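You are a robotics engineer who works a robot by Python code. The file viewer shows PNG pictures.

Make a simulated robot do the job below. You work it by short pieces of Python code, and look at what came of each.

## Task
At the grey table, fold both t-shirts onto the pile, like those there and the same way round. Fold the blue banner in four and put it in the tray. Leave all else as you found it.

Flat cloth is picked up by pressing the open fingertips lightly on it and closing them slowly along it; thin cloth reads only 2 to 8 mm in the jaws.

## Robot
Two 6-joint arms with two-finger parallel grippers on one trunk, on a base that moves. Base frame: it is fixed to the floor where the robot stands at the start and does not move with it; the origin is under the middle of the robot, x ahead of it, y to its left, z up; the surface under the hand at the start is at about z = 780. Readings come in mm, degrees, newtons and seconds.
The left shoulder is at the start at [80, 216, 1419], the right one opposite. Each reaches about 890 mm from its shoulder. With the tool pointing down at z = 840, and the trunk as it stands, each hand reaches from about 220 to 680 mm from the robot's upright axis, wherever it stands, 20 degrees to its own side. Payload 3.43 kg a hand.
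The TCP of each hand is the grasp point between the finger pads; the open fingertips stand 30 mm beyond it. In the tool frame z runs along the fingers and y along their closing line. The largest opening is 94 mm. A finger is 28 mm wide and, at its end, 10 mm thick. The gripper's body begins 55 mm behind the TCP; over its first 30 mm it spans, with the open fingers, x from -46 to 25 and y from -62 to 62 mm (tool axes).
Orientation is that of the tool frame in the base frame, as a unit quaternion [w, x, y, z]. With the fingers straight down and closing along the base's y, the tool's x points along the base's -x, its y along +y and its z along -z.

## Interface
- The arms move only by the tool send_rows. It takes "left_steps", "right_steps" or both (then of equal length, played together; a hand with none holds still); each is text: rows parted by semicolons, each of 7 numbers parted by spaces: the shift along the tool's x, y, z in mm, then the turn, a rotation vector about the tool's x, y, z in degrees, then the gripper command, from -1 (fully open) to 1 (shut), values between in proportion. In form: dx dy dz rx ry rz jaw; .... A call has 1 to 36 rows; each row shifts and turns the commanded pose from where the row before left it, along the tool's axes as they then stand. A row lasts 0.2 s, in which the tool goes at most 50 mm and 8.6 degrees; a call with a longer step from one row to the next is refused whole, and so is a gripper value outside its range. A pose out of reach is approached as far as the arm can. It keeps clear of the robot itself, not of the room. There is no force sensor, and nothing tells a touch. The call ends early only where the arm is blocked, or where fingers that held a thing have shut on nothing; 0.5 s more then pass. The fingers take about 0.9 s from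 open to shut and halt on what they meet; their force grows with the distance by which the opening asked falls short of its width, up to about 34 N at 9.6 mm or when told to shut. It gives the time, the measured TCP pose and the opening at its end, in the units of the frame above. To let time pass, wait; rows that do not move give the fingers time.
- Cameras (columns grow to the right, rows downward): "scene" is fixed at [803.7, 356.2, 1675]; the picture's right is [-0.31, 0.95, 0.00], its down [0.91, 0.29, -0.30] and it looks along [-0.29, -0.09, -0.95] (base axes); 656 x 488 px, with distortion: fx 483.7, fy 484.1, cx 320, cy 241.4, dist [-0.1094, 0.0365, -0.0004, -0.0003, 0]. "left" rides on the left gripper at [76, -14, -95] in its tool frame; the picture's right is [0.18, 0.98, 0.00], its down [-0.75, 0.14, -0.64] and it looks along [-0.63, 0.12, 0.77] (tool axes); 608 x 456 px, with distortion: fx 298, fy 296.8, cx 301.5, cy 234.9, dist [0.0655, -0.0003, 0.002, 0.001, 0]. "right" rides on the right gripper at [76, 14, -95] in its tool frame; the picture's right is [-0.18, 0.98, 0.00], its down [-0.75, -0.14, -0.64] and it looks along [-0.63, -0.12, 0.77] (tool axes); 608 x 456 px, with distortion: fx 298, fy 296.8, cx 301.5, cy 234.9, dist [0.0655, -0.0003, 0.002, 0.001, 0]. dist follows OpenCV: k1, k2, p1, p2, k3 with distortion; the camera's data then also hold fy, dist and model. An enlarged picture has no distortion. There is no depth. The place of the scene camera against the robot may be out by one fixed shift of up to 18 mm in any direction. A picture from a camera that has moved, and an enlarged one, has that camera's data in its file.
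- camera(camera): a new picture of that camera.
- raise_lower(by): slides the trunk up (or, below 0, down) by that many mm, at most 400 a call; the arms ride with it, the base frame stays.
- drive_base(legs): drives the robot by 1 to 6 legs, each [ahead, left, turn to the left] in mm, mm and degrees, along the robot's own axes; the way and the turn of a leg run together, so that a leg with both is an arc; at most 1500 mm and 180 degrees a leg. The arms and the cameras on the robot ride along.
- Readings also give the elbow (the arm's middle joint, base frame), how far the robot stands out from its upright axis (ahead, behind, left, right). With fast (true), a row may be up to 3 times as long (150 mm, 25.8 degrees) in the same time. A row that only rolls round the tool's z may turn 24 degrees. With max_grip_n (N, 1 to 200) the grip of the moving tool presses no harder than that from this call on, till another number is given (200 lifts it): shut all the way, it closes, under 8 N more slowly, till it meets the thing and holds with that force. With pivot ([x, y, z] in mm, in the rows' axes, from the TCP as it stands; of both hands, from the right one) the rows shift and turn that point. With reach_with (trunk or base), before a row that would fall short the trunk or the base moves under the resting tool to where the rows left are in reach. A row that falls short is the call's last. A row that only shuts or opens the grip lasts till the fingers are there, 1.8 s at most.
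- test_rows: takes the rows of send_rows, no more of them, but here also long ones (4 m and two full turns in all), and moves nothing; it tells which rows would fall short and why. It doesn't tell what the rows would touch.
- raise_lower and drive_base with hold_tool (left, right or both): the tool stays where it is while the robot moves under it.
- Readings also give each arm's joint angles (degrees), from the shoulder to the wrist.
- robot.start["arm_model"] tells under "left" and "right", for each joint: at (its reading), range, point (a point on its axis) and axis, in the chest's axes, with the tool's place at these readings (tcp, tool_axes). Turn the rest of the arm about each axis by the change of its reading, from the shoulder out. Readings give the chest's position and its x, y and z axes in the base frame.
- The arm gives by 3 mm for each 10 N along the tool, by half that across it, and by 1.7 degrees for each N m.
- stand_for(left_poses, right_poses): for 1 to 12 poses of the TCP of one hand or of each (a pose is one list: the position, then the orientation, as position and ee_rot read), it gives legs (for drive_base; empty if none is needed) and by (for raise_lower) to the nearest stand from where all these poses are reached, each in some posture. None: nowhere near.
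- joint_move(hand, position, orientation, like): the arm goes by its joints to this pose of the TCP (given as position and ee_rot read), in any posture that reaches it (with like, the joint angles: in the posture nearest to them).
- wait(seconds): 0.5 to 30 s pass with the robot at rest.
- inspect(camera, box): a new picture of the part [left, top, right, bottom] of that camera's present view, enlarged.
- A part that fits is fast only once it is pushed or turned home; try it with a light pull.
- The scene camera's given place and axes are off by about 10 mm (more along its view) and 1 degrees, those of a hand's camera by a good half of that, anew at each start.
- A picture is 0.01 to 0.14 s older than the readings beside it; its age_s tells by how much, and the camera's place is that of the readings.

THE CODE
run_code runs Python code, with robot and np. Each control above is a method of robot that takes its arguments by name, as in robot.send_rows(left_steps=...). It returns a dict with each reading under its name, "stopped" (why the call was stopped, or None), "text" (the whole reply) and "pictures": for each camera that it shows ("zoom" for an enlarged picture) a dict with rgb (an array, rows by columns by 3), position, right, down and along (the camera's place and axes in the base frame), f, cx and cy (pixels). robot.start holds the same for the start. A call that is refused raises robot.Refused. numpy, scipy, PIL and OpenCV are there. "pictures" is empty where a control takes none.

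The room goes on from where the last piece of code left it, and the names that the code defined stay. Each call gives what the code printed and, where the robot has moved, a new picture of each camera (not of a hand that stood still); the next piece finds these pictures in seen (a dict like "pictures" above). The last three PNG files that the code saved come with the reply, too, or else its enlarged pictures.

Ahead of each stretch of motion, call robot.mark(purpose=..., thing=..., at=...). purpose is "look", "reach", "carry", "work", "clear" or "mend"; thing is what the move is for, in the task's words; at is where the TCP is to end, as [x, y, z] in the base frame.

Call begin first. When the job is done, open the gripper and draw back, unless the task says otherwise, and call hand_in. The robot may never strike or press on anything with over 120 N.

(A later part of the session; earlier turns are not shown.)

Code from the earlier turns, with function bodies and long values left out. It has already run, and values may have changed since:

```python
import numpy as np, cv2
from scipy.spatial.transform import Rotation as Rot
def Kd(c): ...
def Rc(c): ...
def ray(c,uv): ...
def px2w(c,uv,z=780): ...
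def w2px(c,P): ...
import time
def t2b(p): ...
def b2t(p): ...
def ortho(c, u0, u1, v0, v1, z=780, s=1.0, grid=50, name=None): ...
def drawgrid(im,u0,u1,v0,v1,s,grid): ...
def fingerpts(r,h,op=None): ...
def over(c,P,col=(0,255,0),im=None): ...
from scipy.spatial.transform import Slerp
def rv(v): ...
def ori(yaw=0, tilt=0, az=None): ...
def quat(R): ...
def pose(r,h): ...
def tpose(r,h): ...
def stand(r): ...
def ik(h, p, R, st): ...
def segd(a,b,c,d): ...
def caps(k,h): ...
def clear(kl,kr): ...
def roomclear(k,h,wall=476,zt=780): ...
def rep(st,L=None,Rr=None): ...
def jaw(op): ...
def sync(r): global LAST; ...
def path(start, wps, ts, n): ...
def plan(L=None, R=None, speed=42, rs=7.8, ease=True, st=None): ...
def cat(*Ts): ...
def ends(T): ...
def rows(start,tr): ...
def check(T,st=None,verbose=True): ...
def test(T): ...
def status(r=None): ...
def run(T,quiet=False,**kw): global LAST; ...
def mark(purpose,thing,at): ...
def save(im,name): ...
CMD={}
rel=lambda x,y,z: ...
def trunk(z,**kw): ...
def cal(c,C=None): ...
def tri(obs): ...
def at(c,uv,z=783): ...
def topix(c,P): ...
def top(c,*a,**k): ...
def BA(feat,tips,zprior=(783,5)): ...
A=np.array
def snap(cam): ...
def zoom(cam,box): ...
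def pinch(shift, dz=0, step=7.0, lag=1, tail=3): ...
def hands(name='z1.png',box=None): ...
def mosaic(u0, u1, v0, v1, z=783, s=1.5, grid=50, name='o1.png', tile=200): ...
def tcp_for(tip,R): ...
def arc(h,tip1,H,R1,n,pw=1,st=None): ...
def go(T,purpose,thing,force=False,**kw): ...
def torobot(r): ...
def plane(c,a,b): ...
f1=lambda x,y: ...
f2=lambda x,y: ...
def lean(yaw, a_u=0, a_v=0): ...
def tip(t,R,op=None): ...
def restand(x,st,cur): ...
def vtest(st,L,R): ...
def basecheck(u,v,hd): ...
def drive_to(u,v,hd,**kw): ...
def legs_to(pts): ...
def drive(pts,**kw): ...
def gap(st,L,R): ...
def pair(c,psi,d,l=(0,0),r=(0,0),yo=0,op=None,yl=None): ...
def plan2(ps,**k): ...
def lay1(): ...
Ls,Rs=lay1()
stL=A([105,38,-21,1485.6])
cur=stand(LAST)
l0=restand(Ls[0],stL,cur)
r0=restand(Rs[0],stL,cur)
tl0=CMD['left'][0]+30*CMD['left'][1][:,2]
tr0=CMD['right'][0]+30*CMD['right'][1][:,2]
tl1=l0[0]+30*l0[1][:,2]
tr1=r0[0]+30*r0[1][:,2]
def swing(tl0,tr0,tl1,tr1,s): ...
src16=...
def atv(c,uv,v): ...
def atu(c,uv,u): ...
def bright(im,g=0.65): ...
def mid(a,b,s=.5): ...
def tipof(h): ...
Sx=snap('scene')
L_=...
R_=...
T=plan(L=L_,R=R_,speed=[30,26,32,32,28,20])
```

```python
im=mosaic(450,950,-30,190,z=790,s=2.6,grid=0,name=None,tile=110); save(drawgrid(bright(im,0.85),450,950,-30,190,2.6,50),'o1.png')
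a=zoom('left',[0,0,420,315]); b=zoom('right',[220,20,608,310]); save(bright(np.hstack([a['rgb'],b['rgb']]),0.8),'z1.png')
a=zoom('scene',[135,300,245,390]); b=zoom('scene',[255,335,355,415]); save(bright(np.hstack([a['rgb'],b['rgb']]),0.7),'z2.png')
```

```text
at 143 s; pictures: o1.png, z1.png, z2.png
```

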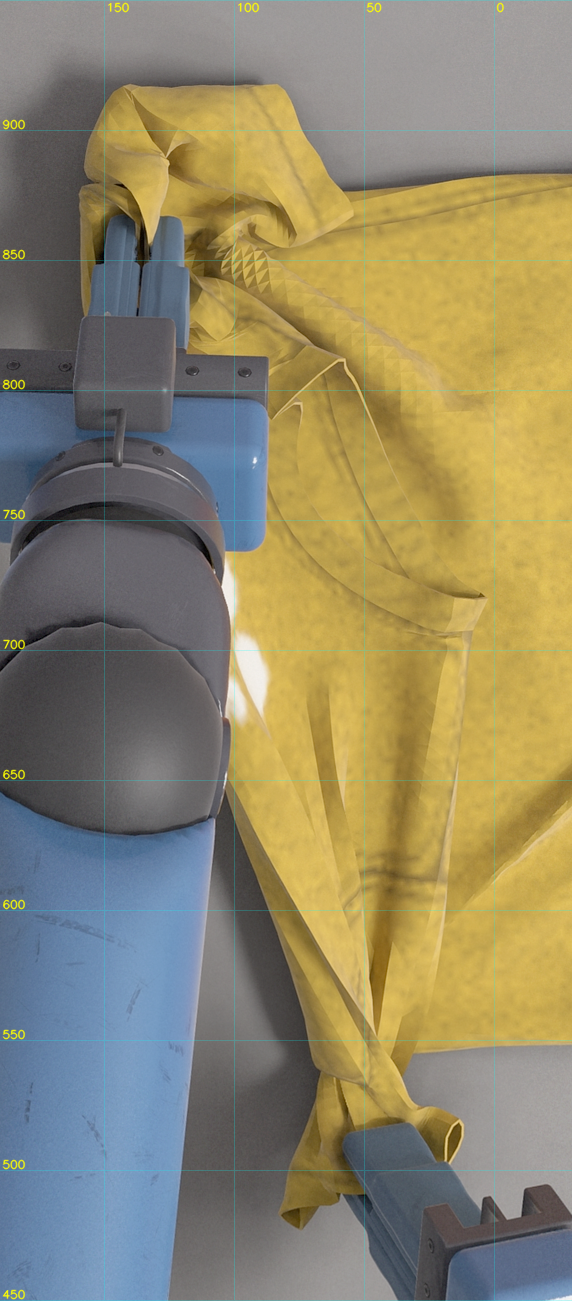

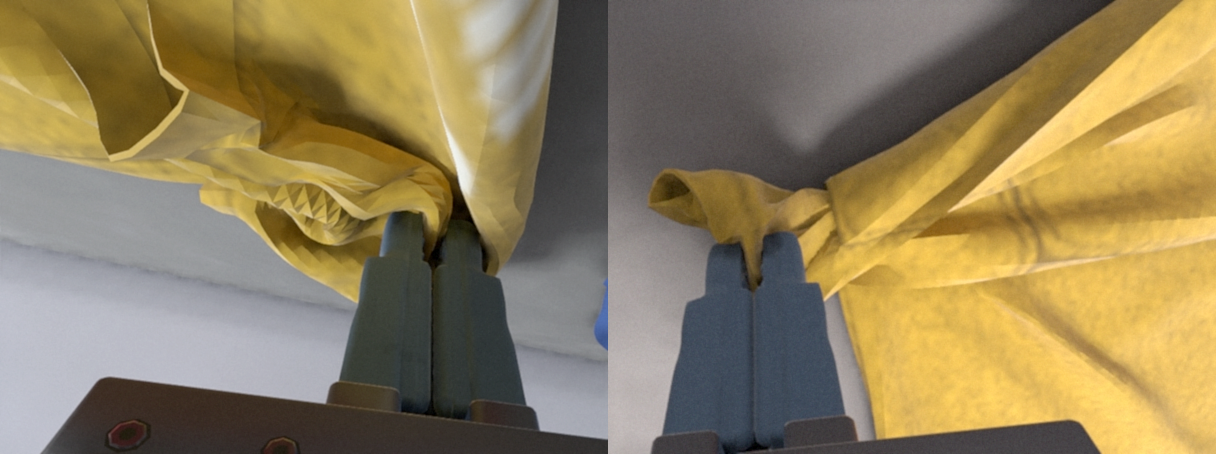

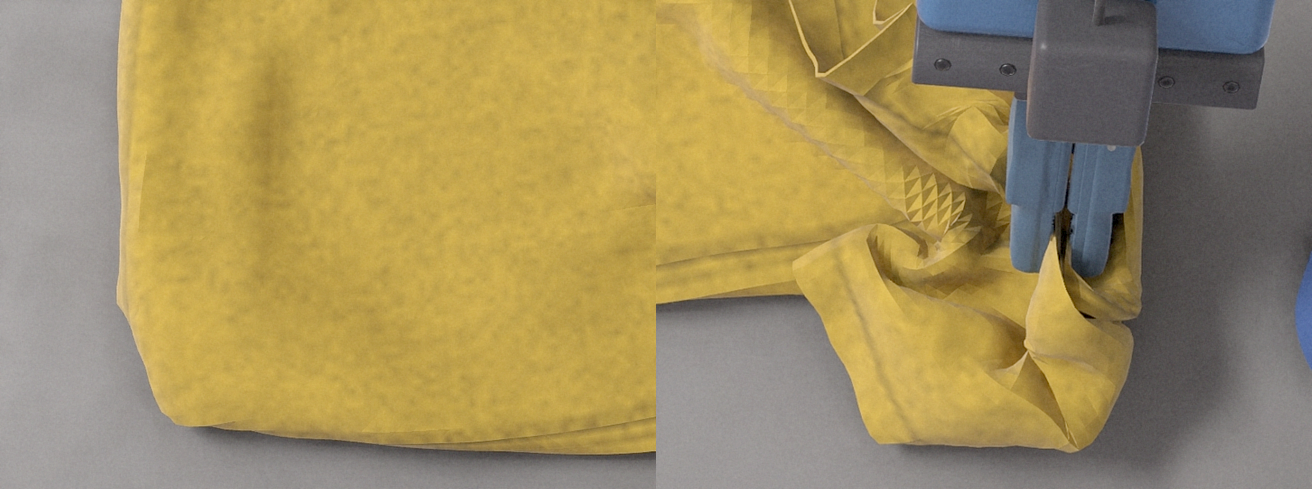

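```python
Rr=CMD['right'][1]
T=plan(R=[tip([507,45,796],Rr,0),tip([503,45,800],Rr,34),tip([515,35,850],ori(-70,18,50),46),tip([600,25,868],ori(0,10,40),48)],speed=[6,3,20,30])
go(T,'reach','yellow t-shirt')
stS=A([250,45,0,1485.6]); a=stand(LAST)
for s in(0,.5,1): rep(a+(stS-a)*s,CMD['left'],CMD['right'])
mark('reach','yellow t-shirt',[610,30,815]); drive([stS[:3]],hold_tool='both')
PY={c:snap(c) for c in('scene','right')}
im=mosaic(450,950,-60,190,z=790,s=2,grid=50,name=None,tile=130); b=top(PY['right'],450,950,-60,190,z=790,s=2); save(np.hstack([im,b]),'o1.png')
```

```text
rows 15 {'gap': 45, 'wall': 375, 'table': 77, 'marg': 40, 'D': 632} [] 
  left [838.  135.1 827.5] err [ 1.2  1.4 -0.5] 0.4deg open 5.3
  right [597.4  21.8 897.7] err [1.4 0.1 0.2] 0.3deg open 46.1
  stand [ 104.7   36.9  -20.  1485.6] t 146.1 stopped None
 l: ok D678 J[ 12  29  28  -7 -17  15] Ez1188 room[209  55] r: ok D633 J[ 43  26  57  -3 -73 -22] Ez1175 room[387 164] gap 45
 l: ok D655 J[ -3  19  46 -12 -25  22] Ez1154 room[182  55] r: ok D553 J[ 38   6  85  -2 -81 -28] Ez1130 room[387 164] gap 44
 l: ok D637 J[-17  12  56 -16 -29  28] Ez1139 room[160  55] r: ok D485 J[ 35 -10 102  -1 -83 -35] Ez1122 room[387 164] gap 48
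{'stay': 25, 'leg': 65, 'wall': 115}
  left [836.2 135.3 827.8] err [0. 0. 0.] 0.0deg open 5.3
  right [594.7  22.9 897.5] err [0. 0. 0.] 0.0deg open 46.1
  stand [ 247.6   45.3    0.  1485.6] t 149.8 stopped None
at 150 s; pictures: scene, right, o1.png
```

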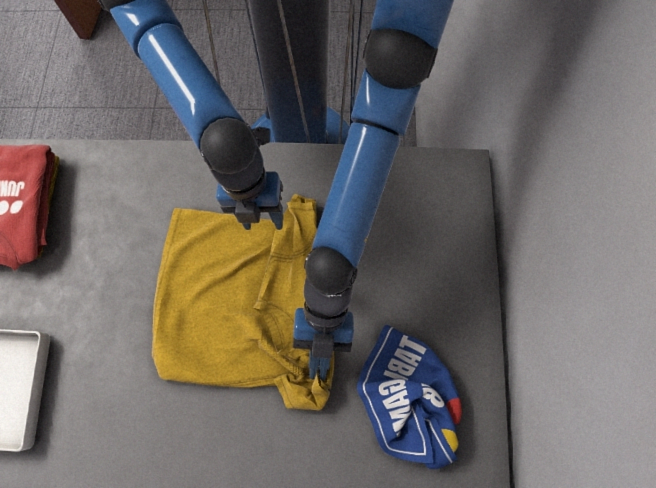

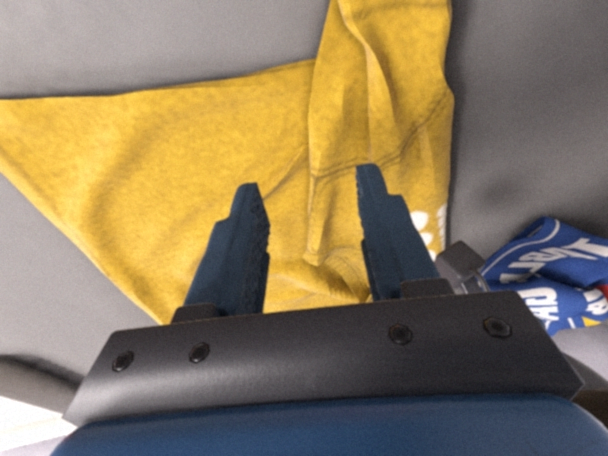

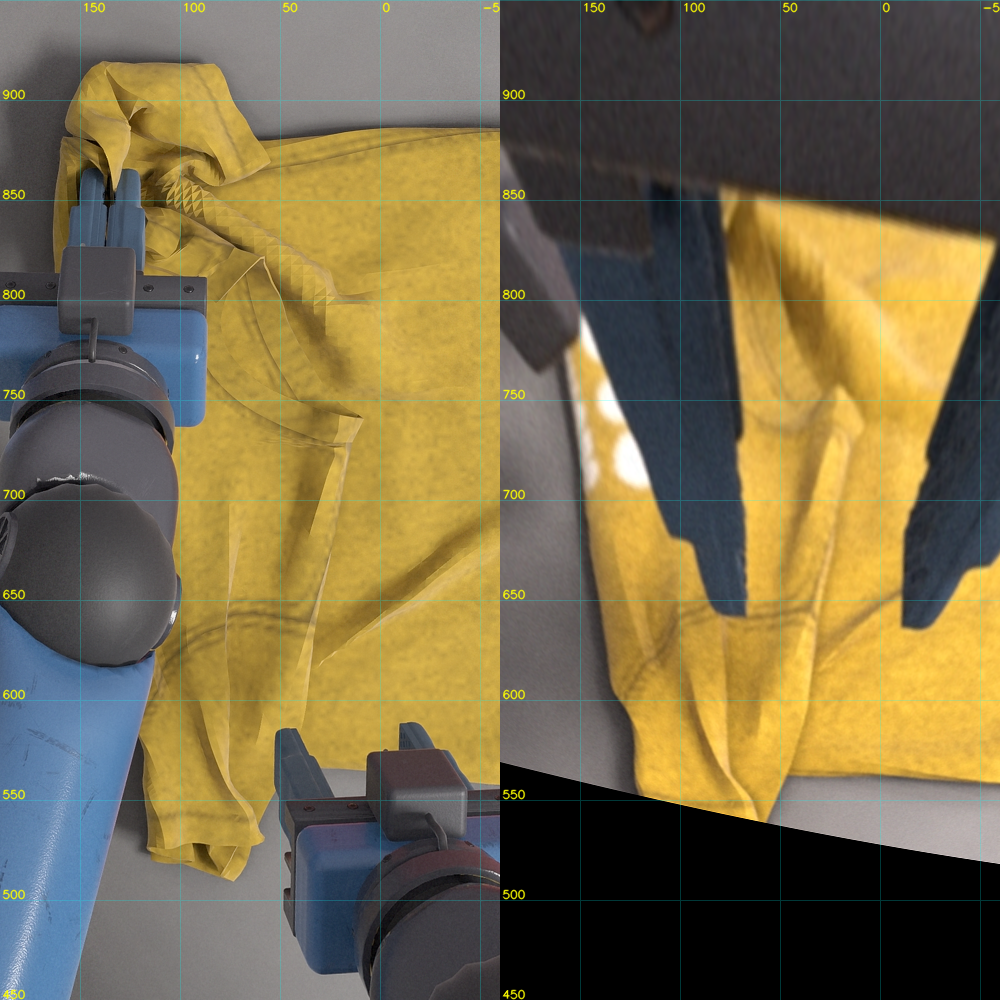

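```python
Rr=ori(-7)
T=plan(R=[tip([638,43,812],Rr,42),tip([642,45,785.5],Rr,42)],speed=[24,9])
go(T,'reach','yellow t-shirt')
mark('work','yellow t-shirt',[644,60,815])
r=run(pinch(dict(right=[2,15,0]),lag=-0.3,dz=0)); hands();
```

```text
rows 7 {'gap': 18, 'wall': 354, 'table': 88, 'marg': 33, 'D': 601} [] 
  left [836.7 135.5 827.6] err [ 0.5  0.2 -0.2] 0.0deg open 5.3
  right [642.8  45.4 815.9] err [0.8 0.4 0.4] 0.3deg open 39.3
  stand [ 248.2   45.4    0.  1485.6] t 152.0 stopped None
  left [836.7 135.4 827.6] err [ 0.4  0.1 -0.2] 0.0deg open 5.3
  right [643.9  60.  815.7] err [-0.1 -0.   0.2] 0.4deg open 3.8
  stand [ 248.2   45.3    0.  1485.6] t 153.9 stopped None
at 154 s; pictures: scene, right, z1.png
```

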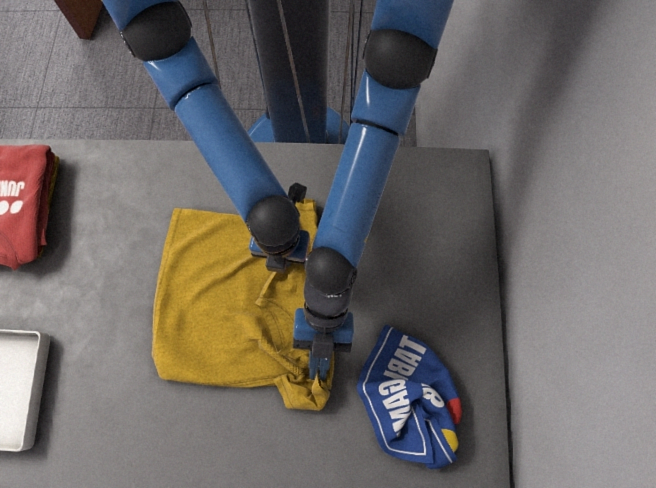

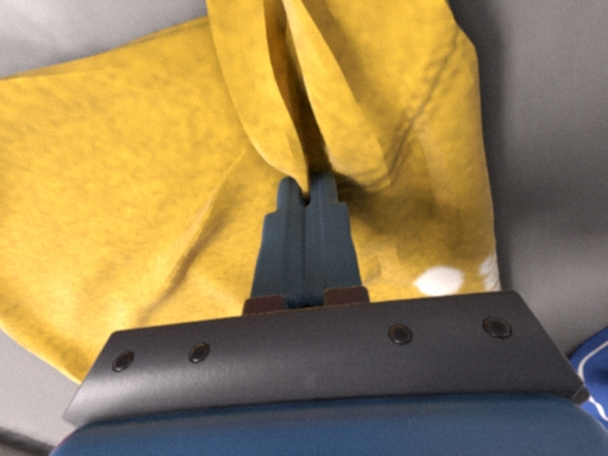

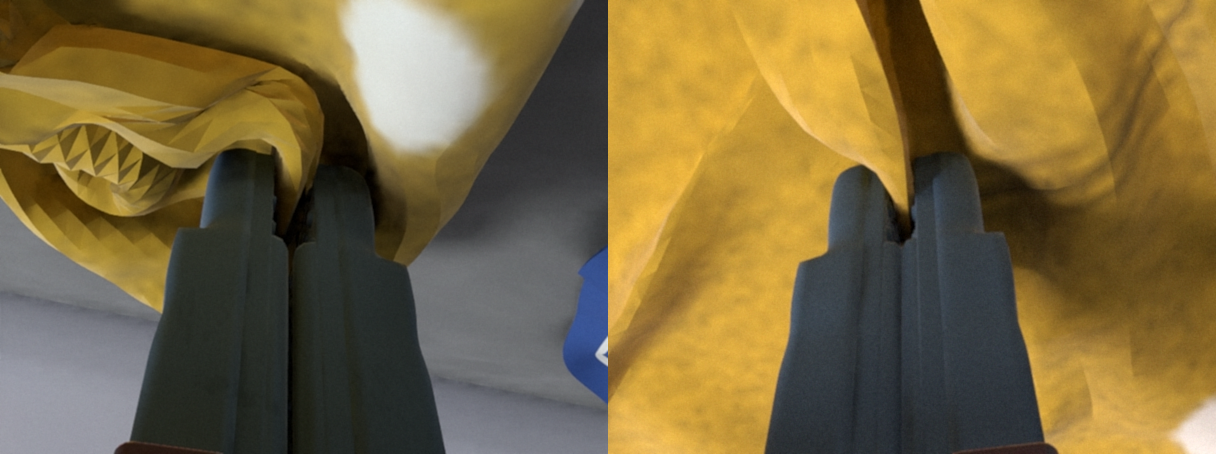

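```python
T=plan(L=[tip([855,120,865],ori(0,30,-8)),tip([854,85,935],ori(0,25,-15))],R=[tip([622,72,860],ori(-4,10,60)),tip([592,85,935],ori(0,16,55))],speed=24)
go(T,'work','yellow t-shirt'); mosaic(420,1000,-260,250,s=1.6); hands(box=[100,0,520,315]);
```

```text
rows 7 {'gap': 14, 'wall': 160, 'table': 79, 'marg': 27, 'D': 624} [] 
  left [840.9  88.5 962.7] err [-0.8  0.2  0.5] 0.2deg open 5.3
  right [587.2  77.6 963.8] err [-0.1 -0.6 -0. ] 0.2deg open 3.8
  stand [ 248.1   45.4    0.  1485.6] t 155.9 stopped None
at 158 s; pictures: scene, right, left, o1.png, z1.png
```

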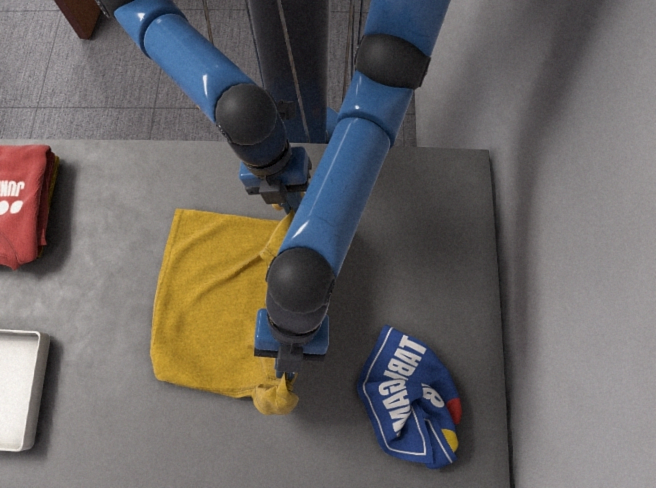

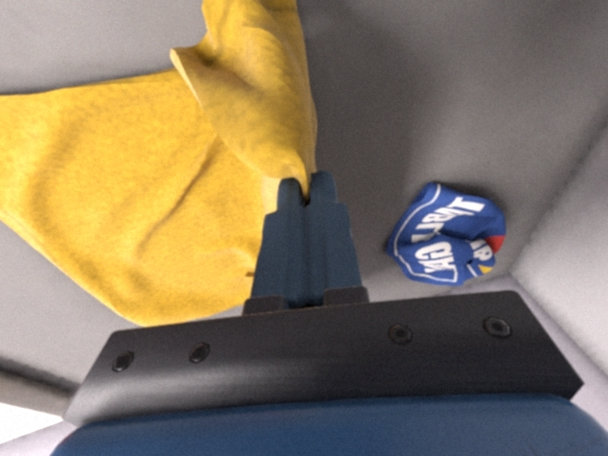

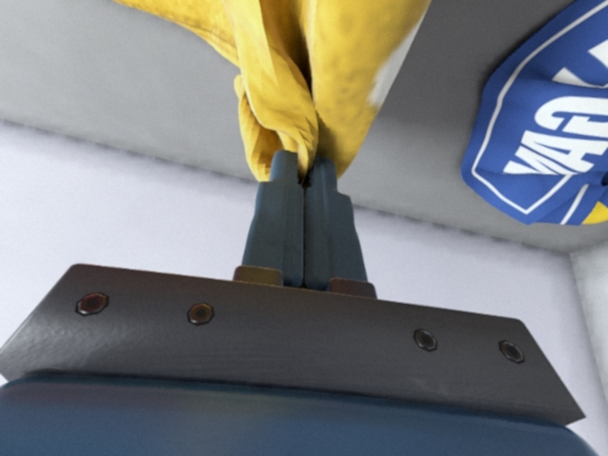

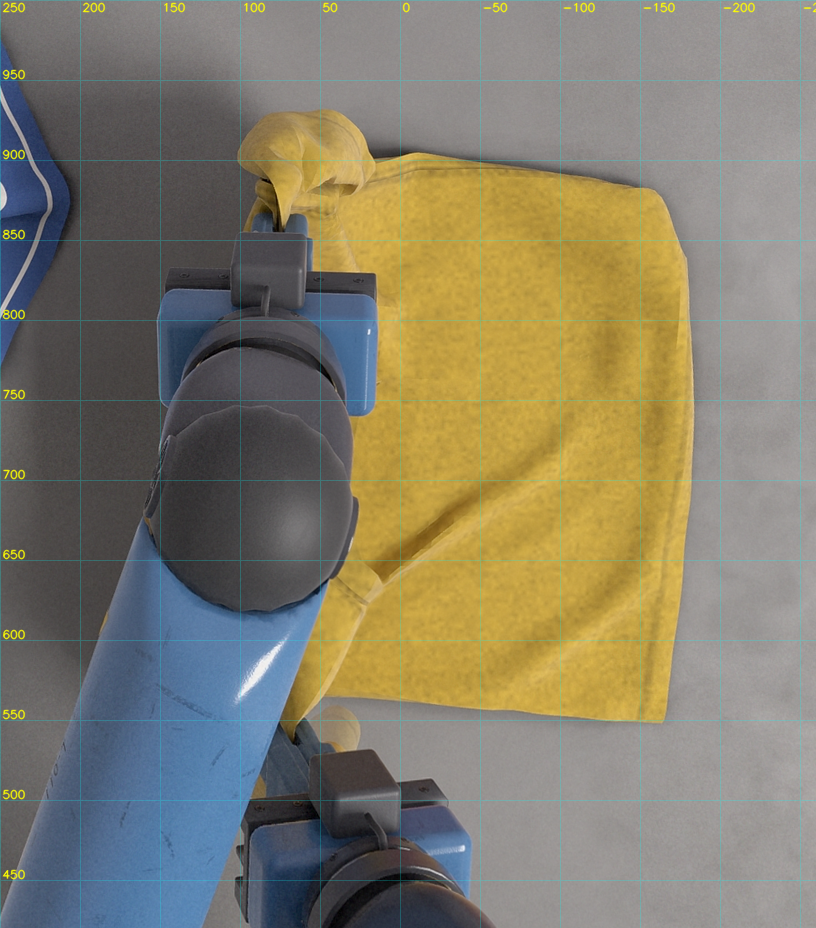

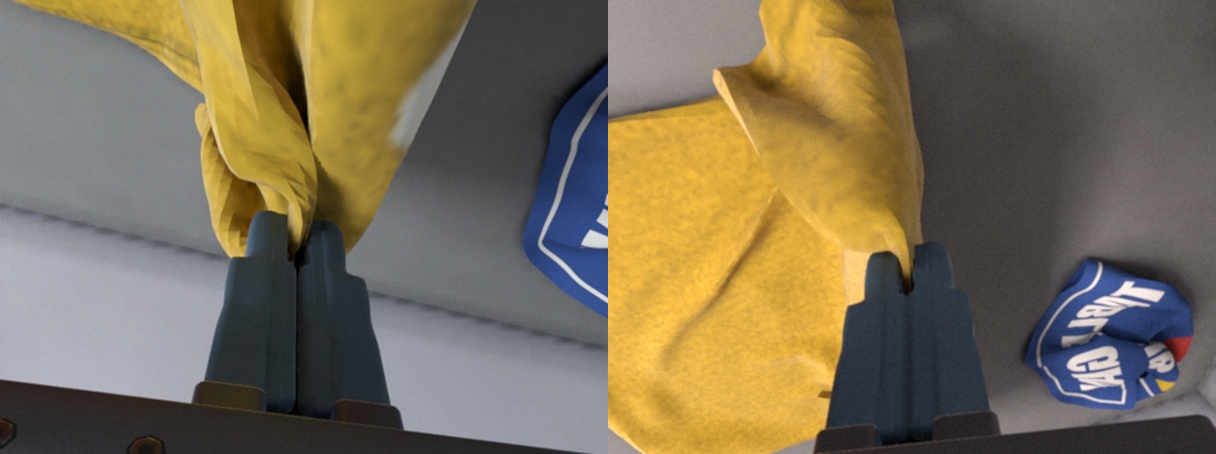

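```python
T=plan(L=[tip([866,135,885],ori(0,27,-35)),tip([868,178,815],ori(0,32,-45))],R=[tip([586,140,885],ori(-3,16,50)),tip([586,190,815],ori(-4,16,55))],speed=22)
go(T,'work','yellow t-shirt'); mosaic(420,1000,-260,290,s=1.6); hands(box=[100,0,520,315]);
```

```text
rows 8 {'gap': 38, 'wall': 158, 'table': 84, 'marg': 29, 'D': 653} [] 
  left [857.2 190.6 839.7] err [ 0.4  1.3 -0.7] 0.3deg open 5.3
  right [582.9 184.6 844.1] err [1.6 1.4 0.3] 0.2deg open 3.8
  stand [ 249.2   46.3    0.  1485.6] t 159.9 stopped None
at 161 s; pictures: scene, right, left, o1.png, z1.png
```

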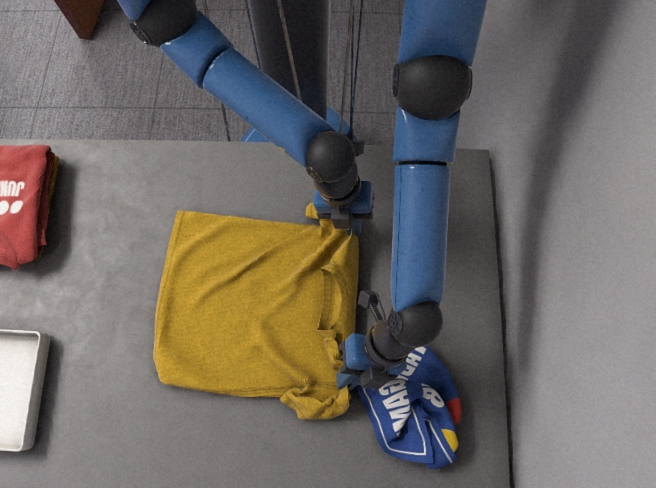

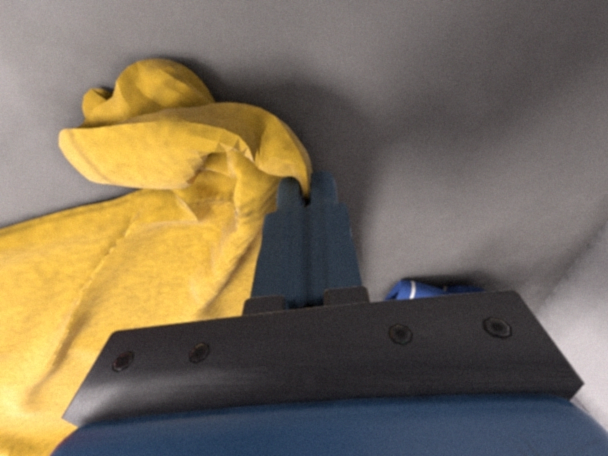

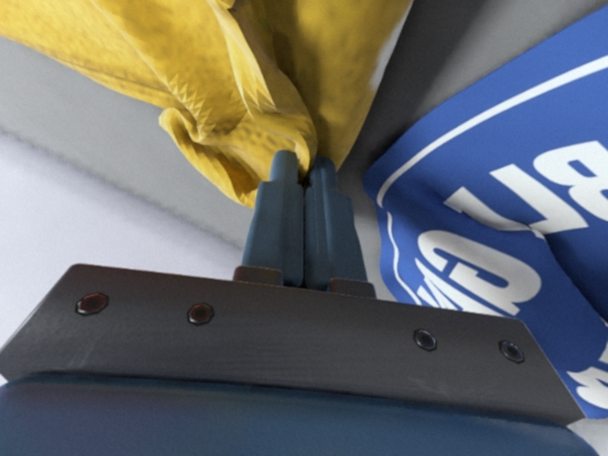

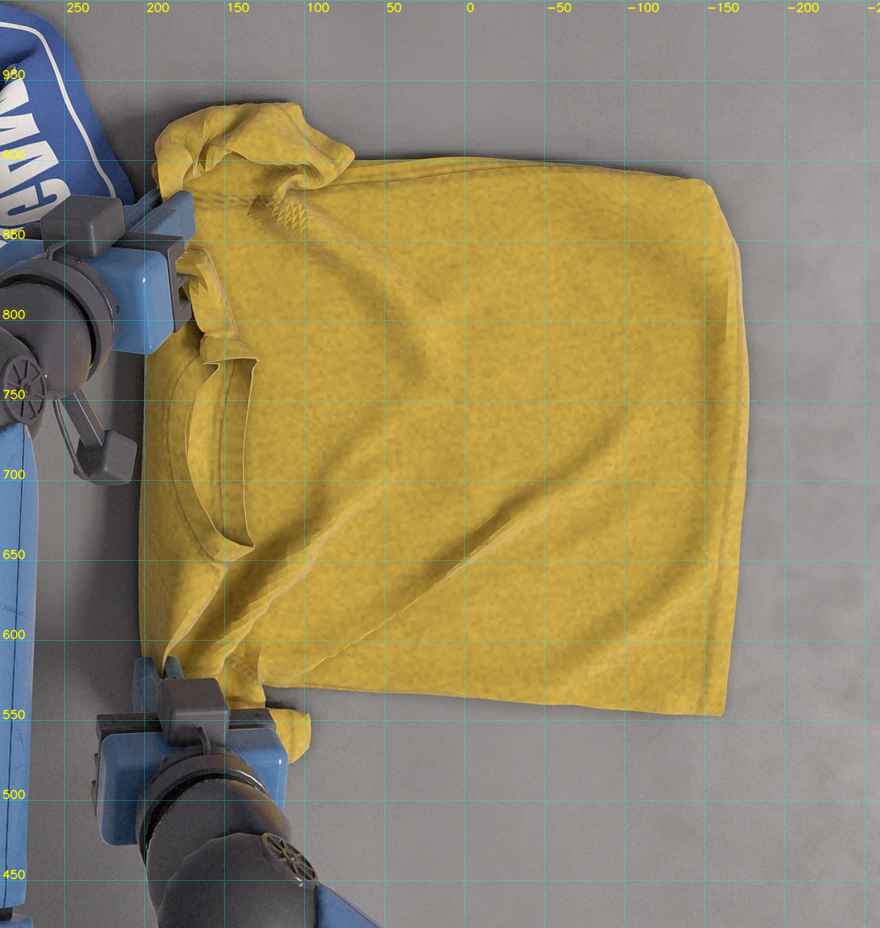

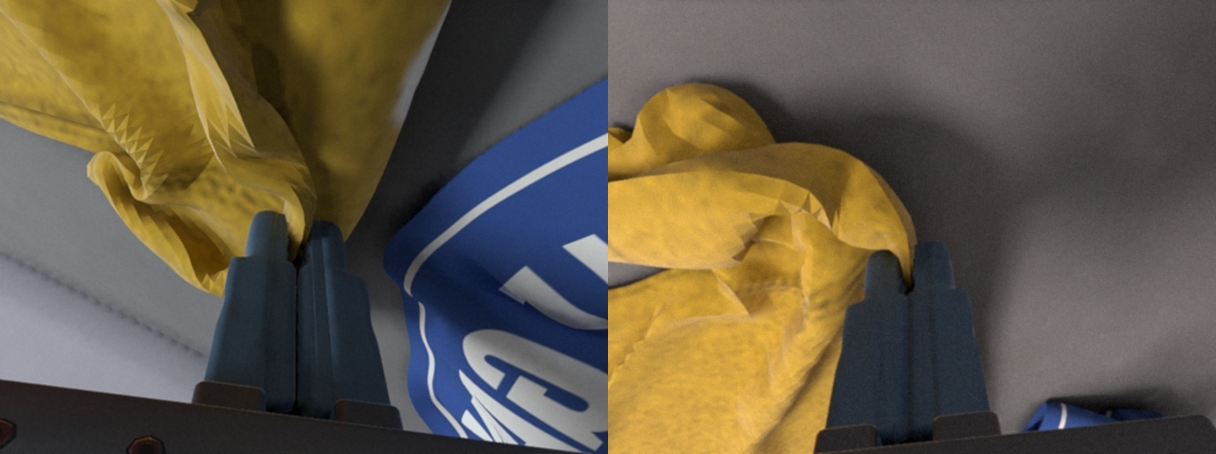

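```python
Rl,Rr=CMD['left'][1],CMD['right'][1]
dz=186; du=17; dv=-46
T=plan(L=[tip([868,180,800],Rl,0),tip([867,183,803],Rl,30),tip([855,170,860],ori(0,28,-40),44),tip([845,20,960],ori(12,14,-30),48),tip([858-du,-147-dv,822+dz],ori(20,0,0),48)],
       R=[tip([586,191,800],Rr,0),tip([586,191,803],Rr,30),tip([580,170,860],ori(-4,18,50),44),tip([566,20,960],ori(-5,18,20),44),tip([572-du,-147-dv,822+dz],ori(-5,22,10),44)],speed=[8,3,24,42,38])
check(T); test(T)
rep([266,0,0,1300],tip([858,-147,783],ori(20))[:2],tip([572,-147,783],ori(-5))[:2])
rep([266,0,0,1330],tip([858,-147,783],ori(20,6,-30))[:2],tip([572,-147,783],ori(-5))[:2])
rep([266,-30,0,1330],tip([858,-147,783],ori(20))[:2],tip([572,-147,783],ori(-5))[:2])
```

```text
rows 14 {'gap': 44, 'wall': 155, 'table': 69, 'marg': 6, 'D': 673} [] 
every row is in reach
 l: NO D688 J[-35  60  13   0 -73  55] Ez1149 room[205  86] r: ok D368 J[  17  -18  128    0 -110  -22] Ez943 room[546  86] gap 92
 l: NO D680 J[-36  51  26  -1 -70  56] Ez1129 room[205  82] r: ok D391 J[  17  -19  123    0 -104  -22] Ez975 room[546  86] gap 81
 l: NO D686 J[-33  57  13   0 -70  53] Ez1163 room[235  86] r: ok D398 J[  24  -17  122    0 -105  -29] Ez972 room[546  86] gap 92
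at 161 s; pictures: scene
```

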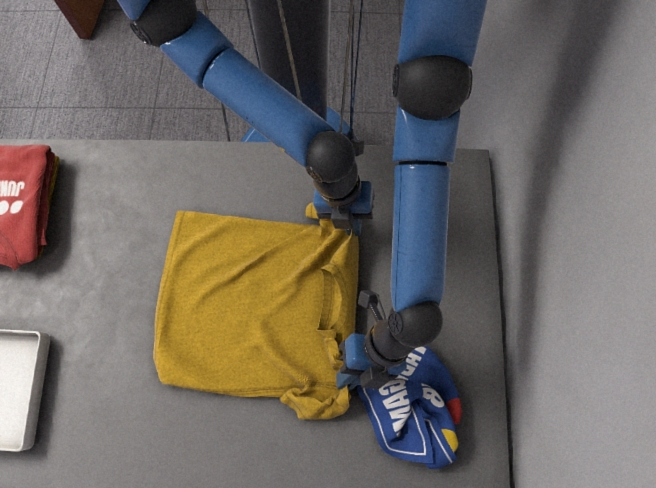

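```python
def seq2():
    L=[tip([858,-147,783],ori(20)),tip([862,-60,900],ori(15,28,-35)),tip([864,50,1060],ori(10,58,-35)),tip([864,140,1235],ori(5,80,-35)),tip([864,40,1110],ori(5,66,-35)),tip([864,-120,955],ori(5,50,-40)),tip([864,-285,800],ori(5,40,-42))]
    R=[tip([572,-147,783],ori(-5)),tip([570,-60,900],ori(-3,32,60)),tip([566,50,1060],ori(0,62,70)),tip([564,140,1235],ori(0,84,78)),tip([564,40,1110],ori(0,68,70)),tip([564,-120,955],ori(0,44,55)),tip([564,-285,800],ori(0,20,45))]
    return L,R
for st in ([253,-10,-10,1310],[245,-20,-17,1335]):
    print(st,basecheck(*st[:3]))
    L_,R_=seq2()
    for l,r_ in zip(L_,R_): rep(st,l[:2],r_[:2])
    print(vtest(st,[L_[0]]+L_,[R_[0]]+R_)[:500])
```

```text
[253, -10, -10, 1310] {'stay': 4, 'leg': 122, 'wall': 187}
 l: ok D661 J[-24  44  42   0 -86  54] Ez1075 room[233  86] r: ok D413 J[  28   -9  119    0 -110  -23] Ez946 room[546  86] gap 69
 l: ok D487 J[-15  19 102   5 -93  41] Ez978 room[233 143] r: ok D308 J[ 28 -15 139 -21 -99 -29] Ez950 room[517 164] gap 87
 l: ok D356 J[  6  11 130  26 -87  26] Ez961 room[233 126] r: NO D261 J[ 34  -7 148 -39 -89 -43] Ez946 room[420 144] gap 70
 l: ok D319 J[ 25  23 137  49 -87  25] Ez990 room[153 155] r: ok D271 J[ 44  15 146 -44 -83 -65] Ez970 room[332 135] gap 87
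 l: ok D337 J[  5  12 134  28 -84  23] Ez963 room[233 128] r: NO D236 J[ 30  -4 153 -45 -91 -47] Ez946 room[430 135] gap 82
 l: ok D454 J[-18  13 110   9 -73  35] Ez966 room[233 131] r: NO D257 J[   4  -21  149  -38 -100  -11] Ez959 room[587 200] gap 138
 l: ok D628 J[-34  31  59  -2 -50  50] Ez1017 room[233  55] r: ok D374 J[ -16  -18  126  -19 -101   21] Ez953 room[624  85] gap 137
right hand would fall short: row 4, 5, 6, 7, 8 (row 4: joint 3 at its end (1 is at the shoulder); short by 34.0 mm and 6.0 degrees; another posture of the arm reaches the last pose; with reach_with the robot looks for a place from which the rows are in reach)
[245, -20, -17, 1335] {'stay': 3, 'leg': 154, 'wall': 213}
 l: ok D649 J[-16  38  50   0 -87  53] Ez1071 room[258  86] r: ok D458 J[  35   -4  109    0 -105  -23] Ez971 room[546  86] gap 64
 l: ok D477 J[ -5  14 104   6 -90  39] Ez991 room[258 156] r: ok D353 J[ 35 -11 131 -21 -95 -28] Ez972 room[517 164] gap 80
 l: ok D350 J[ 17   6 131  29 -85  22] Ez978 room[258 143] r: ok D307 J[ 41  -4 140 -40 -84 -39] Ez971 room[420 176] gap 60
 l: ok D316 J[ 38  18 138  55 -86  20] Ez1001 room[153 166] r: ok D313 J[ 49  14 139 -47 -77 -58] Ez993 room[332 161] gap 68
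 l: ok D330 J[ 17   7 135  32 -82  19] Ez979 room[258 144] r: ok D282 J[ 37  -3 144 -45 -86 -42] Ez971 room[430 170] gap 72
 l: ok D444 J[ -9   8 112  11 -71  32] Ez981 room[258 146] r: ok D299 J[ 16 -17 141 -35 -95 -11] Ez978 room[587 200] gap 138
 l: ok D618 J[-26  25  64  -1 -49  49] Ez1023 room[258  55] r: ok D411 J[ -3 -14 119 -18 -96  17] Ez974 room[653  85] gap 137
every row is in reach
at 161 s; pictures: scene
```

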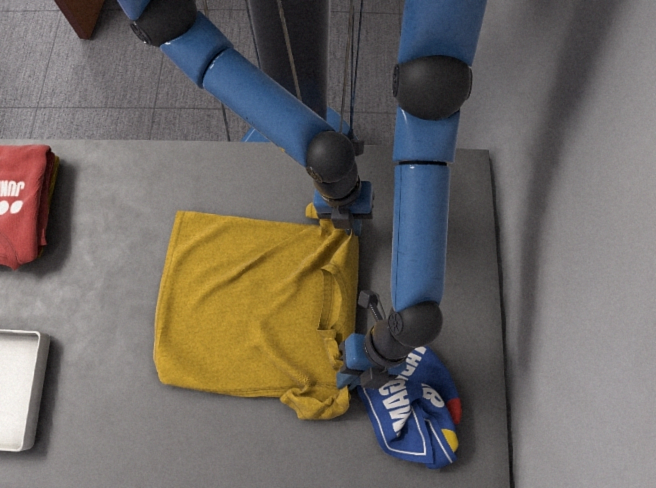

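```python
stG=A([242,-15,-17,1335.]); cur=stand(LAST)
lp=restand(tip([858,-147,822],ori(20),50),stG,cur); rp=restand(tip([572,-147,822],ori(-5,8,40),44),stG,cur)
T=plan(L=[tip([868,180,800],Rl,0),tip([867,183,803],Rl,30),tip([860,172,865],ori(8,26,-35),44),lp],
       R=[tip([586,191,800],Rr,0),tip([586,191,803],Rr,30),tip([584,165,865],ori(-2,16,50),44),rp],speed=[8,3,24,40])
go(T,'clear','yellow t-shirt')
mark('reach','yellow t-shirt',[858,-147,852]); drive([stG[:3]]); trunk(stG[3])
PY={c:snap(c) for c in('scene','left','right')}
mosaic(420,1000,-260,290,s=1.6)
a=top(PY['left'],770,930,-230,-70,z=784,s=3,grid=20); b=top(PY['right'],500,660,-230,-70,z=784,s=3,grid=20); save(bright(np.hstack([a,b]),0.9),'o2.png')
```

```text
rows 12 {'gap': 38, 'wall': 156, 'table': 69, 'marg': 10, 'D': 663} [] 
  left [ 876.8  100.9 1003. ] err [-0.1  0.4  0.4] 0.1deg open 50.1
  right [ 601.1   13.4 1002.6] err [-0.   0.2  0.3] 0.3deg open 43.7
  stand [ 248.5   45.5    0.  1485.6] t 164.4 stopped None
{'stay': 6, 'leg': 75, 'wall': 132}
  left [ 856.9 -150.4 1003. ] err [0. 0. 0.] 0.0deg open 50.1
  right [ 567.9 -151.5 1002.7] err [0. 0. 0.] 0.0deg open 43.7
  stand [ 240.3  -16.   -17.3 1485.6] t 166.4 stopped None
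  left [ 857.3 -149.3  853.1] err [0. 0. 0.] 0.0deg open 50.1
  right [ 568.4 -150.6  852.9] err [0. 0. 0.] 0.0deg open 43.7
  stand [ 241.1  -14.6  -17.3 1335.2] t 168.8 stopped None
at 169 s; pictures: scene, right, left, o1.png, o2.png
```

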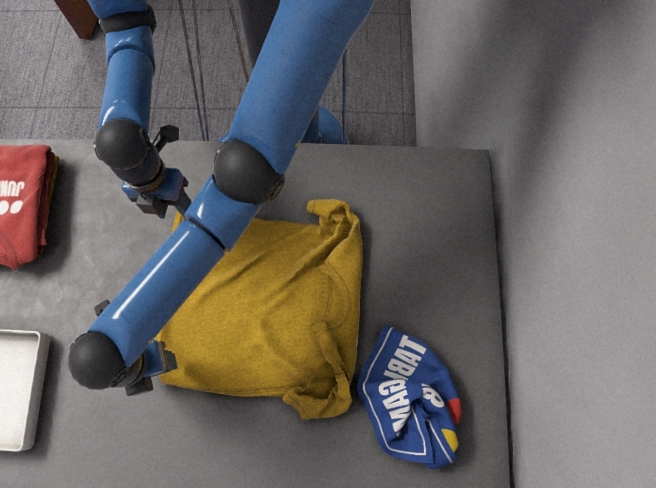

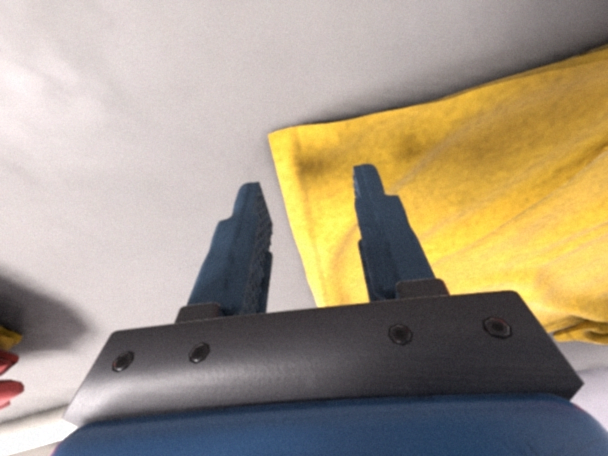

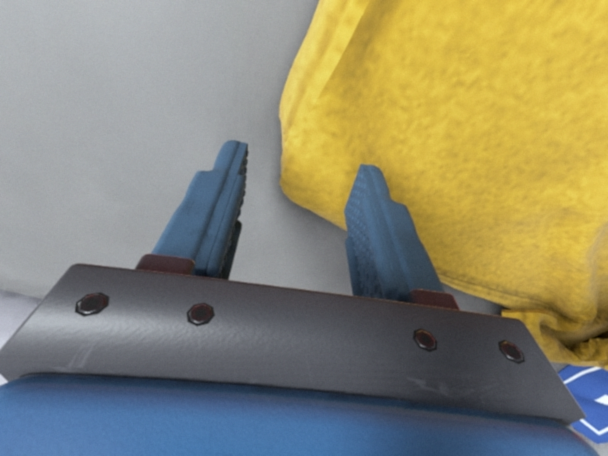

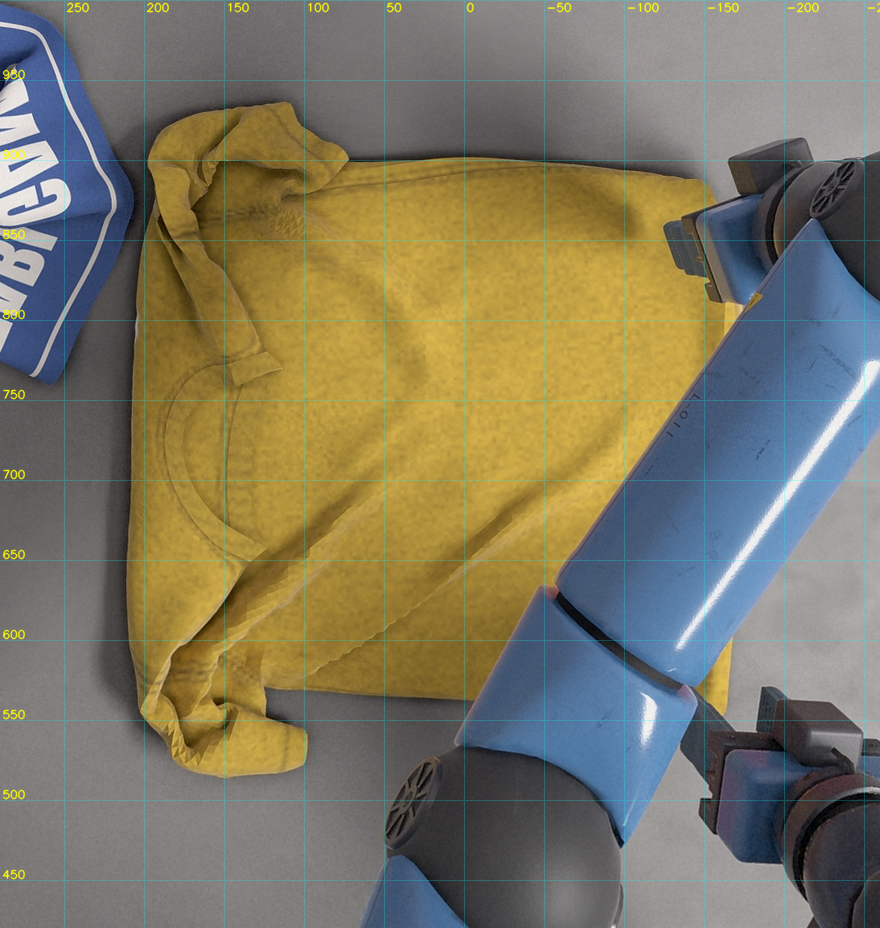

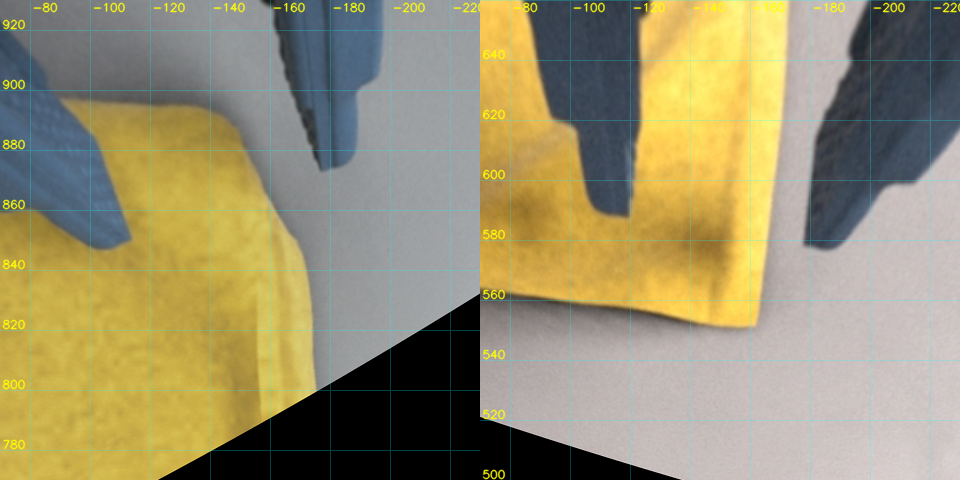

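```python
Rl=ori(18,2,110); Rr=ori(-6)
T=plan(L=[tip([866,-143,803],Rl,48),tip([867,-141,781],Rl,48)],R=[tip([571,-148,803],Rr,43),tip([571,-147,780],Rr,43)],speed=[14,8])
go(T,'reach','yellow t-shirt')
mark('work','yellow t-shirt',[861,-124,811])
r=run(pinch(dict(left=[-6,18,0],right=[2,18,0]),lag=-0.3,dz=-0.5)); hands();
```

```text
rows 5 {'gap': 67, 'wall': 254, 'table': 82, 'marg': 7, 'D': 664} [] 
  left [ 867.3 -142.2  812.5] err [-0.1 -0.2  1.5] 0.3deg open 47.1
  right [ 570.9 -146.6  812. ] err [-0.1  0.4  2. ] 0.5deg open 43.6
  stand [ 240.   -14.6  -17.3 1335.4] t 170.3 stopped None
  left [ 861.9 -125.1  813.1] err [ 0.5 -1.1  2.6] 0.5deg open 6.5
  right [ 573.  -129.2  812.2] err [-0.  -0.2  2.7] 0.3deg open 5.2
  stand [ 240.   -14.9  -17.3 1335.2] t 172.4 stopped None
at 172 s; pictures: scene, right, left, z1.png
```

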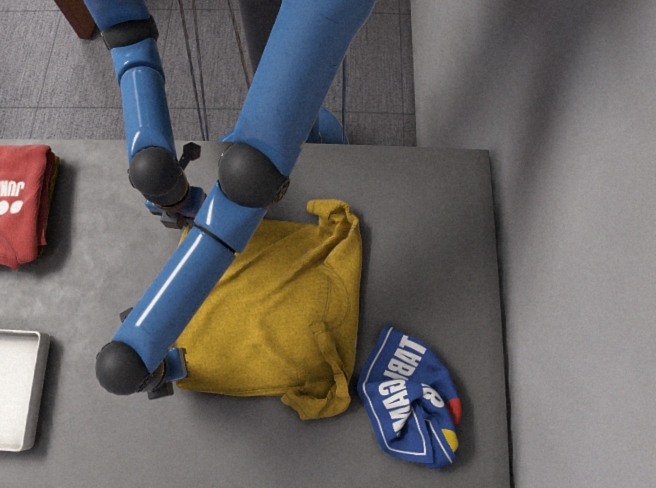

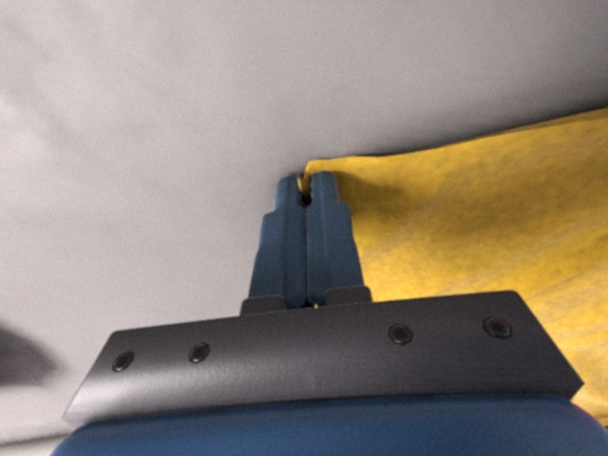

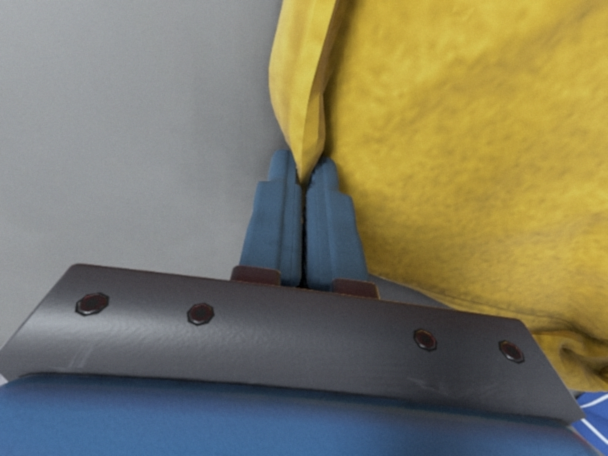

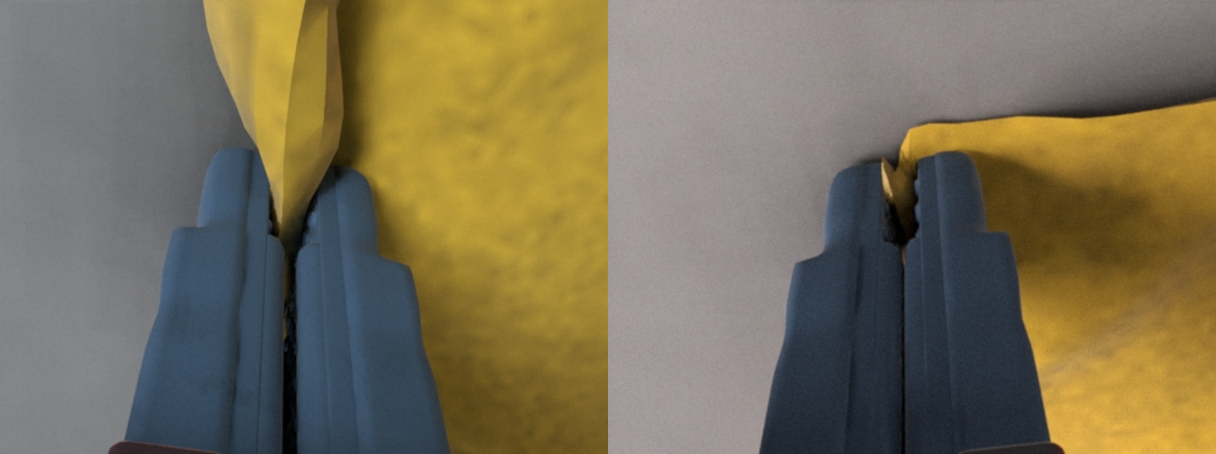

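```python
L_=[tip([863,-55,900],ori(13,28,-35)),tip([864,45,1060],ori(8,58,-35)),tip([864,135,1240],ori(4,80,-35))]
R_=[tip([570,-58,902],ori(-3,32,60)),tip([567,45,1064],ori(0,62,70)),tip([566,135,1245],ori(0,84,78))]
T=plan(L=L_,R=R_,speed=[34,38,36])
go(T,'work','yellow t-shirt'); time.sleep(1.5); hands(box=[0,0,608,456]); save(bright(zoom('scene',[200,130,480,470])['rgb'],0.8),'z2.png')
```

```text
rows 15 {'gap': 61, 'wall': 158, 'table': 103, 'marg': 7, 'D': 609} [] 
  left [ 839.8  151.8 1244.2] err [ 0.  -0.2 -1. ] 0.4deg open 5.9
  right [ 560.   105.9 1247.2] err [ 0.2  0.1 -0.9] 0.3deg open 4.9
  stand [ 241.3  -15.   -17.3 1335.1] t 176.1 stopped None
at 178 s; pictures: scene, right, left, z1.png, z2.png
```

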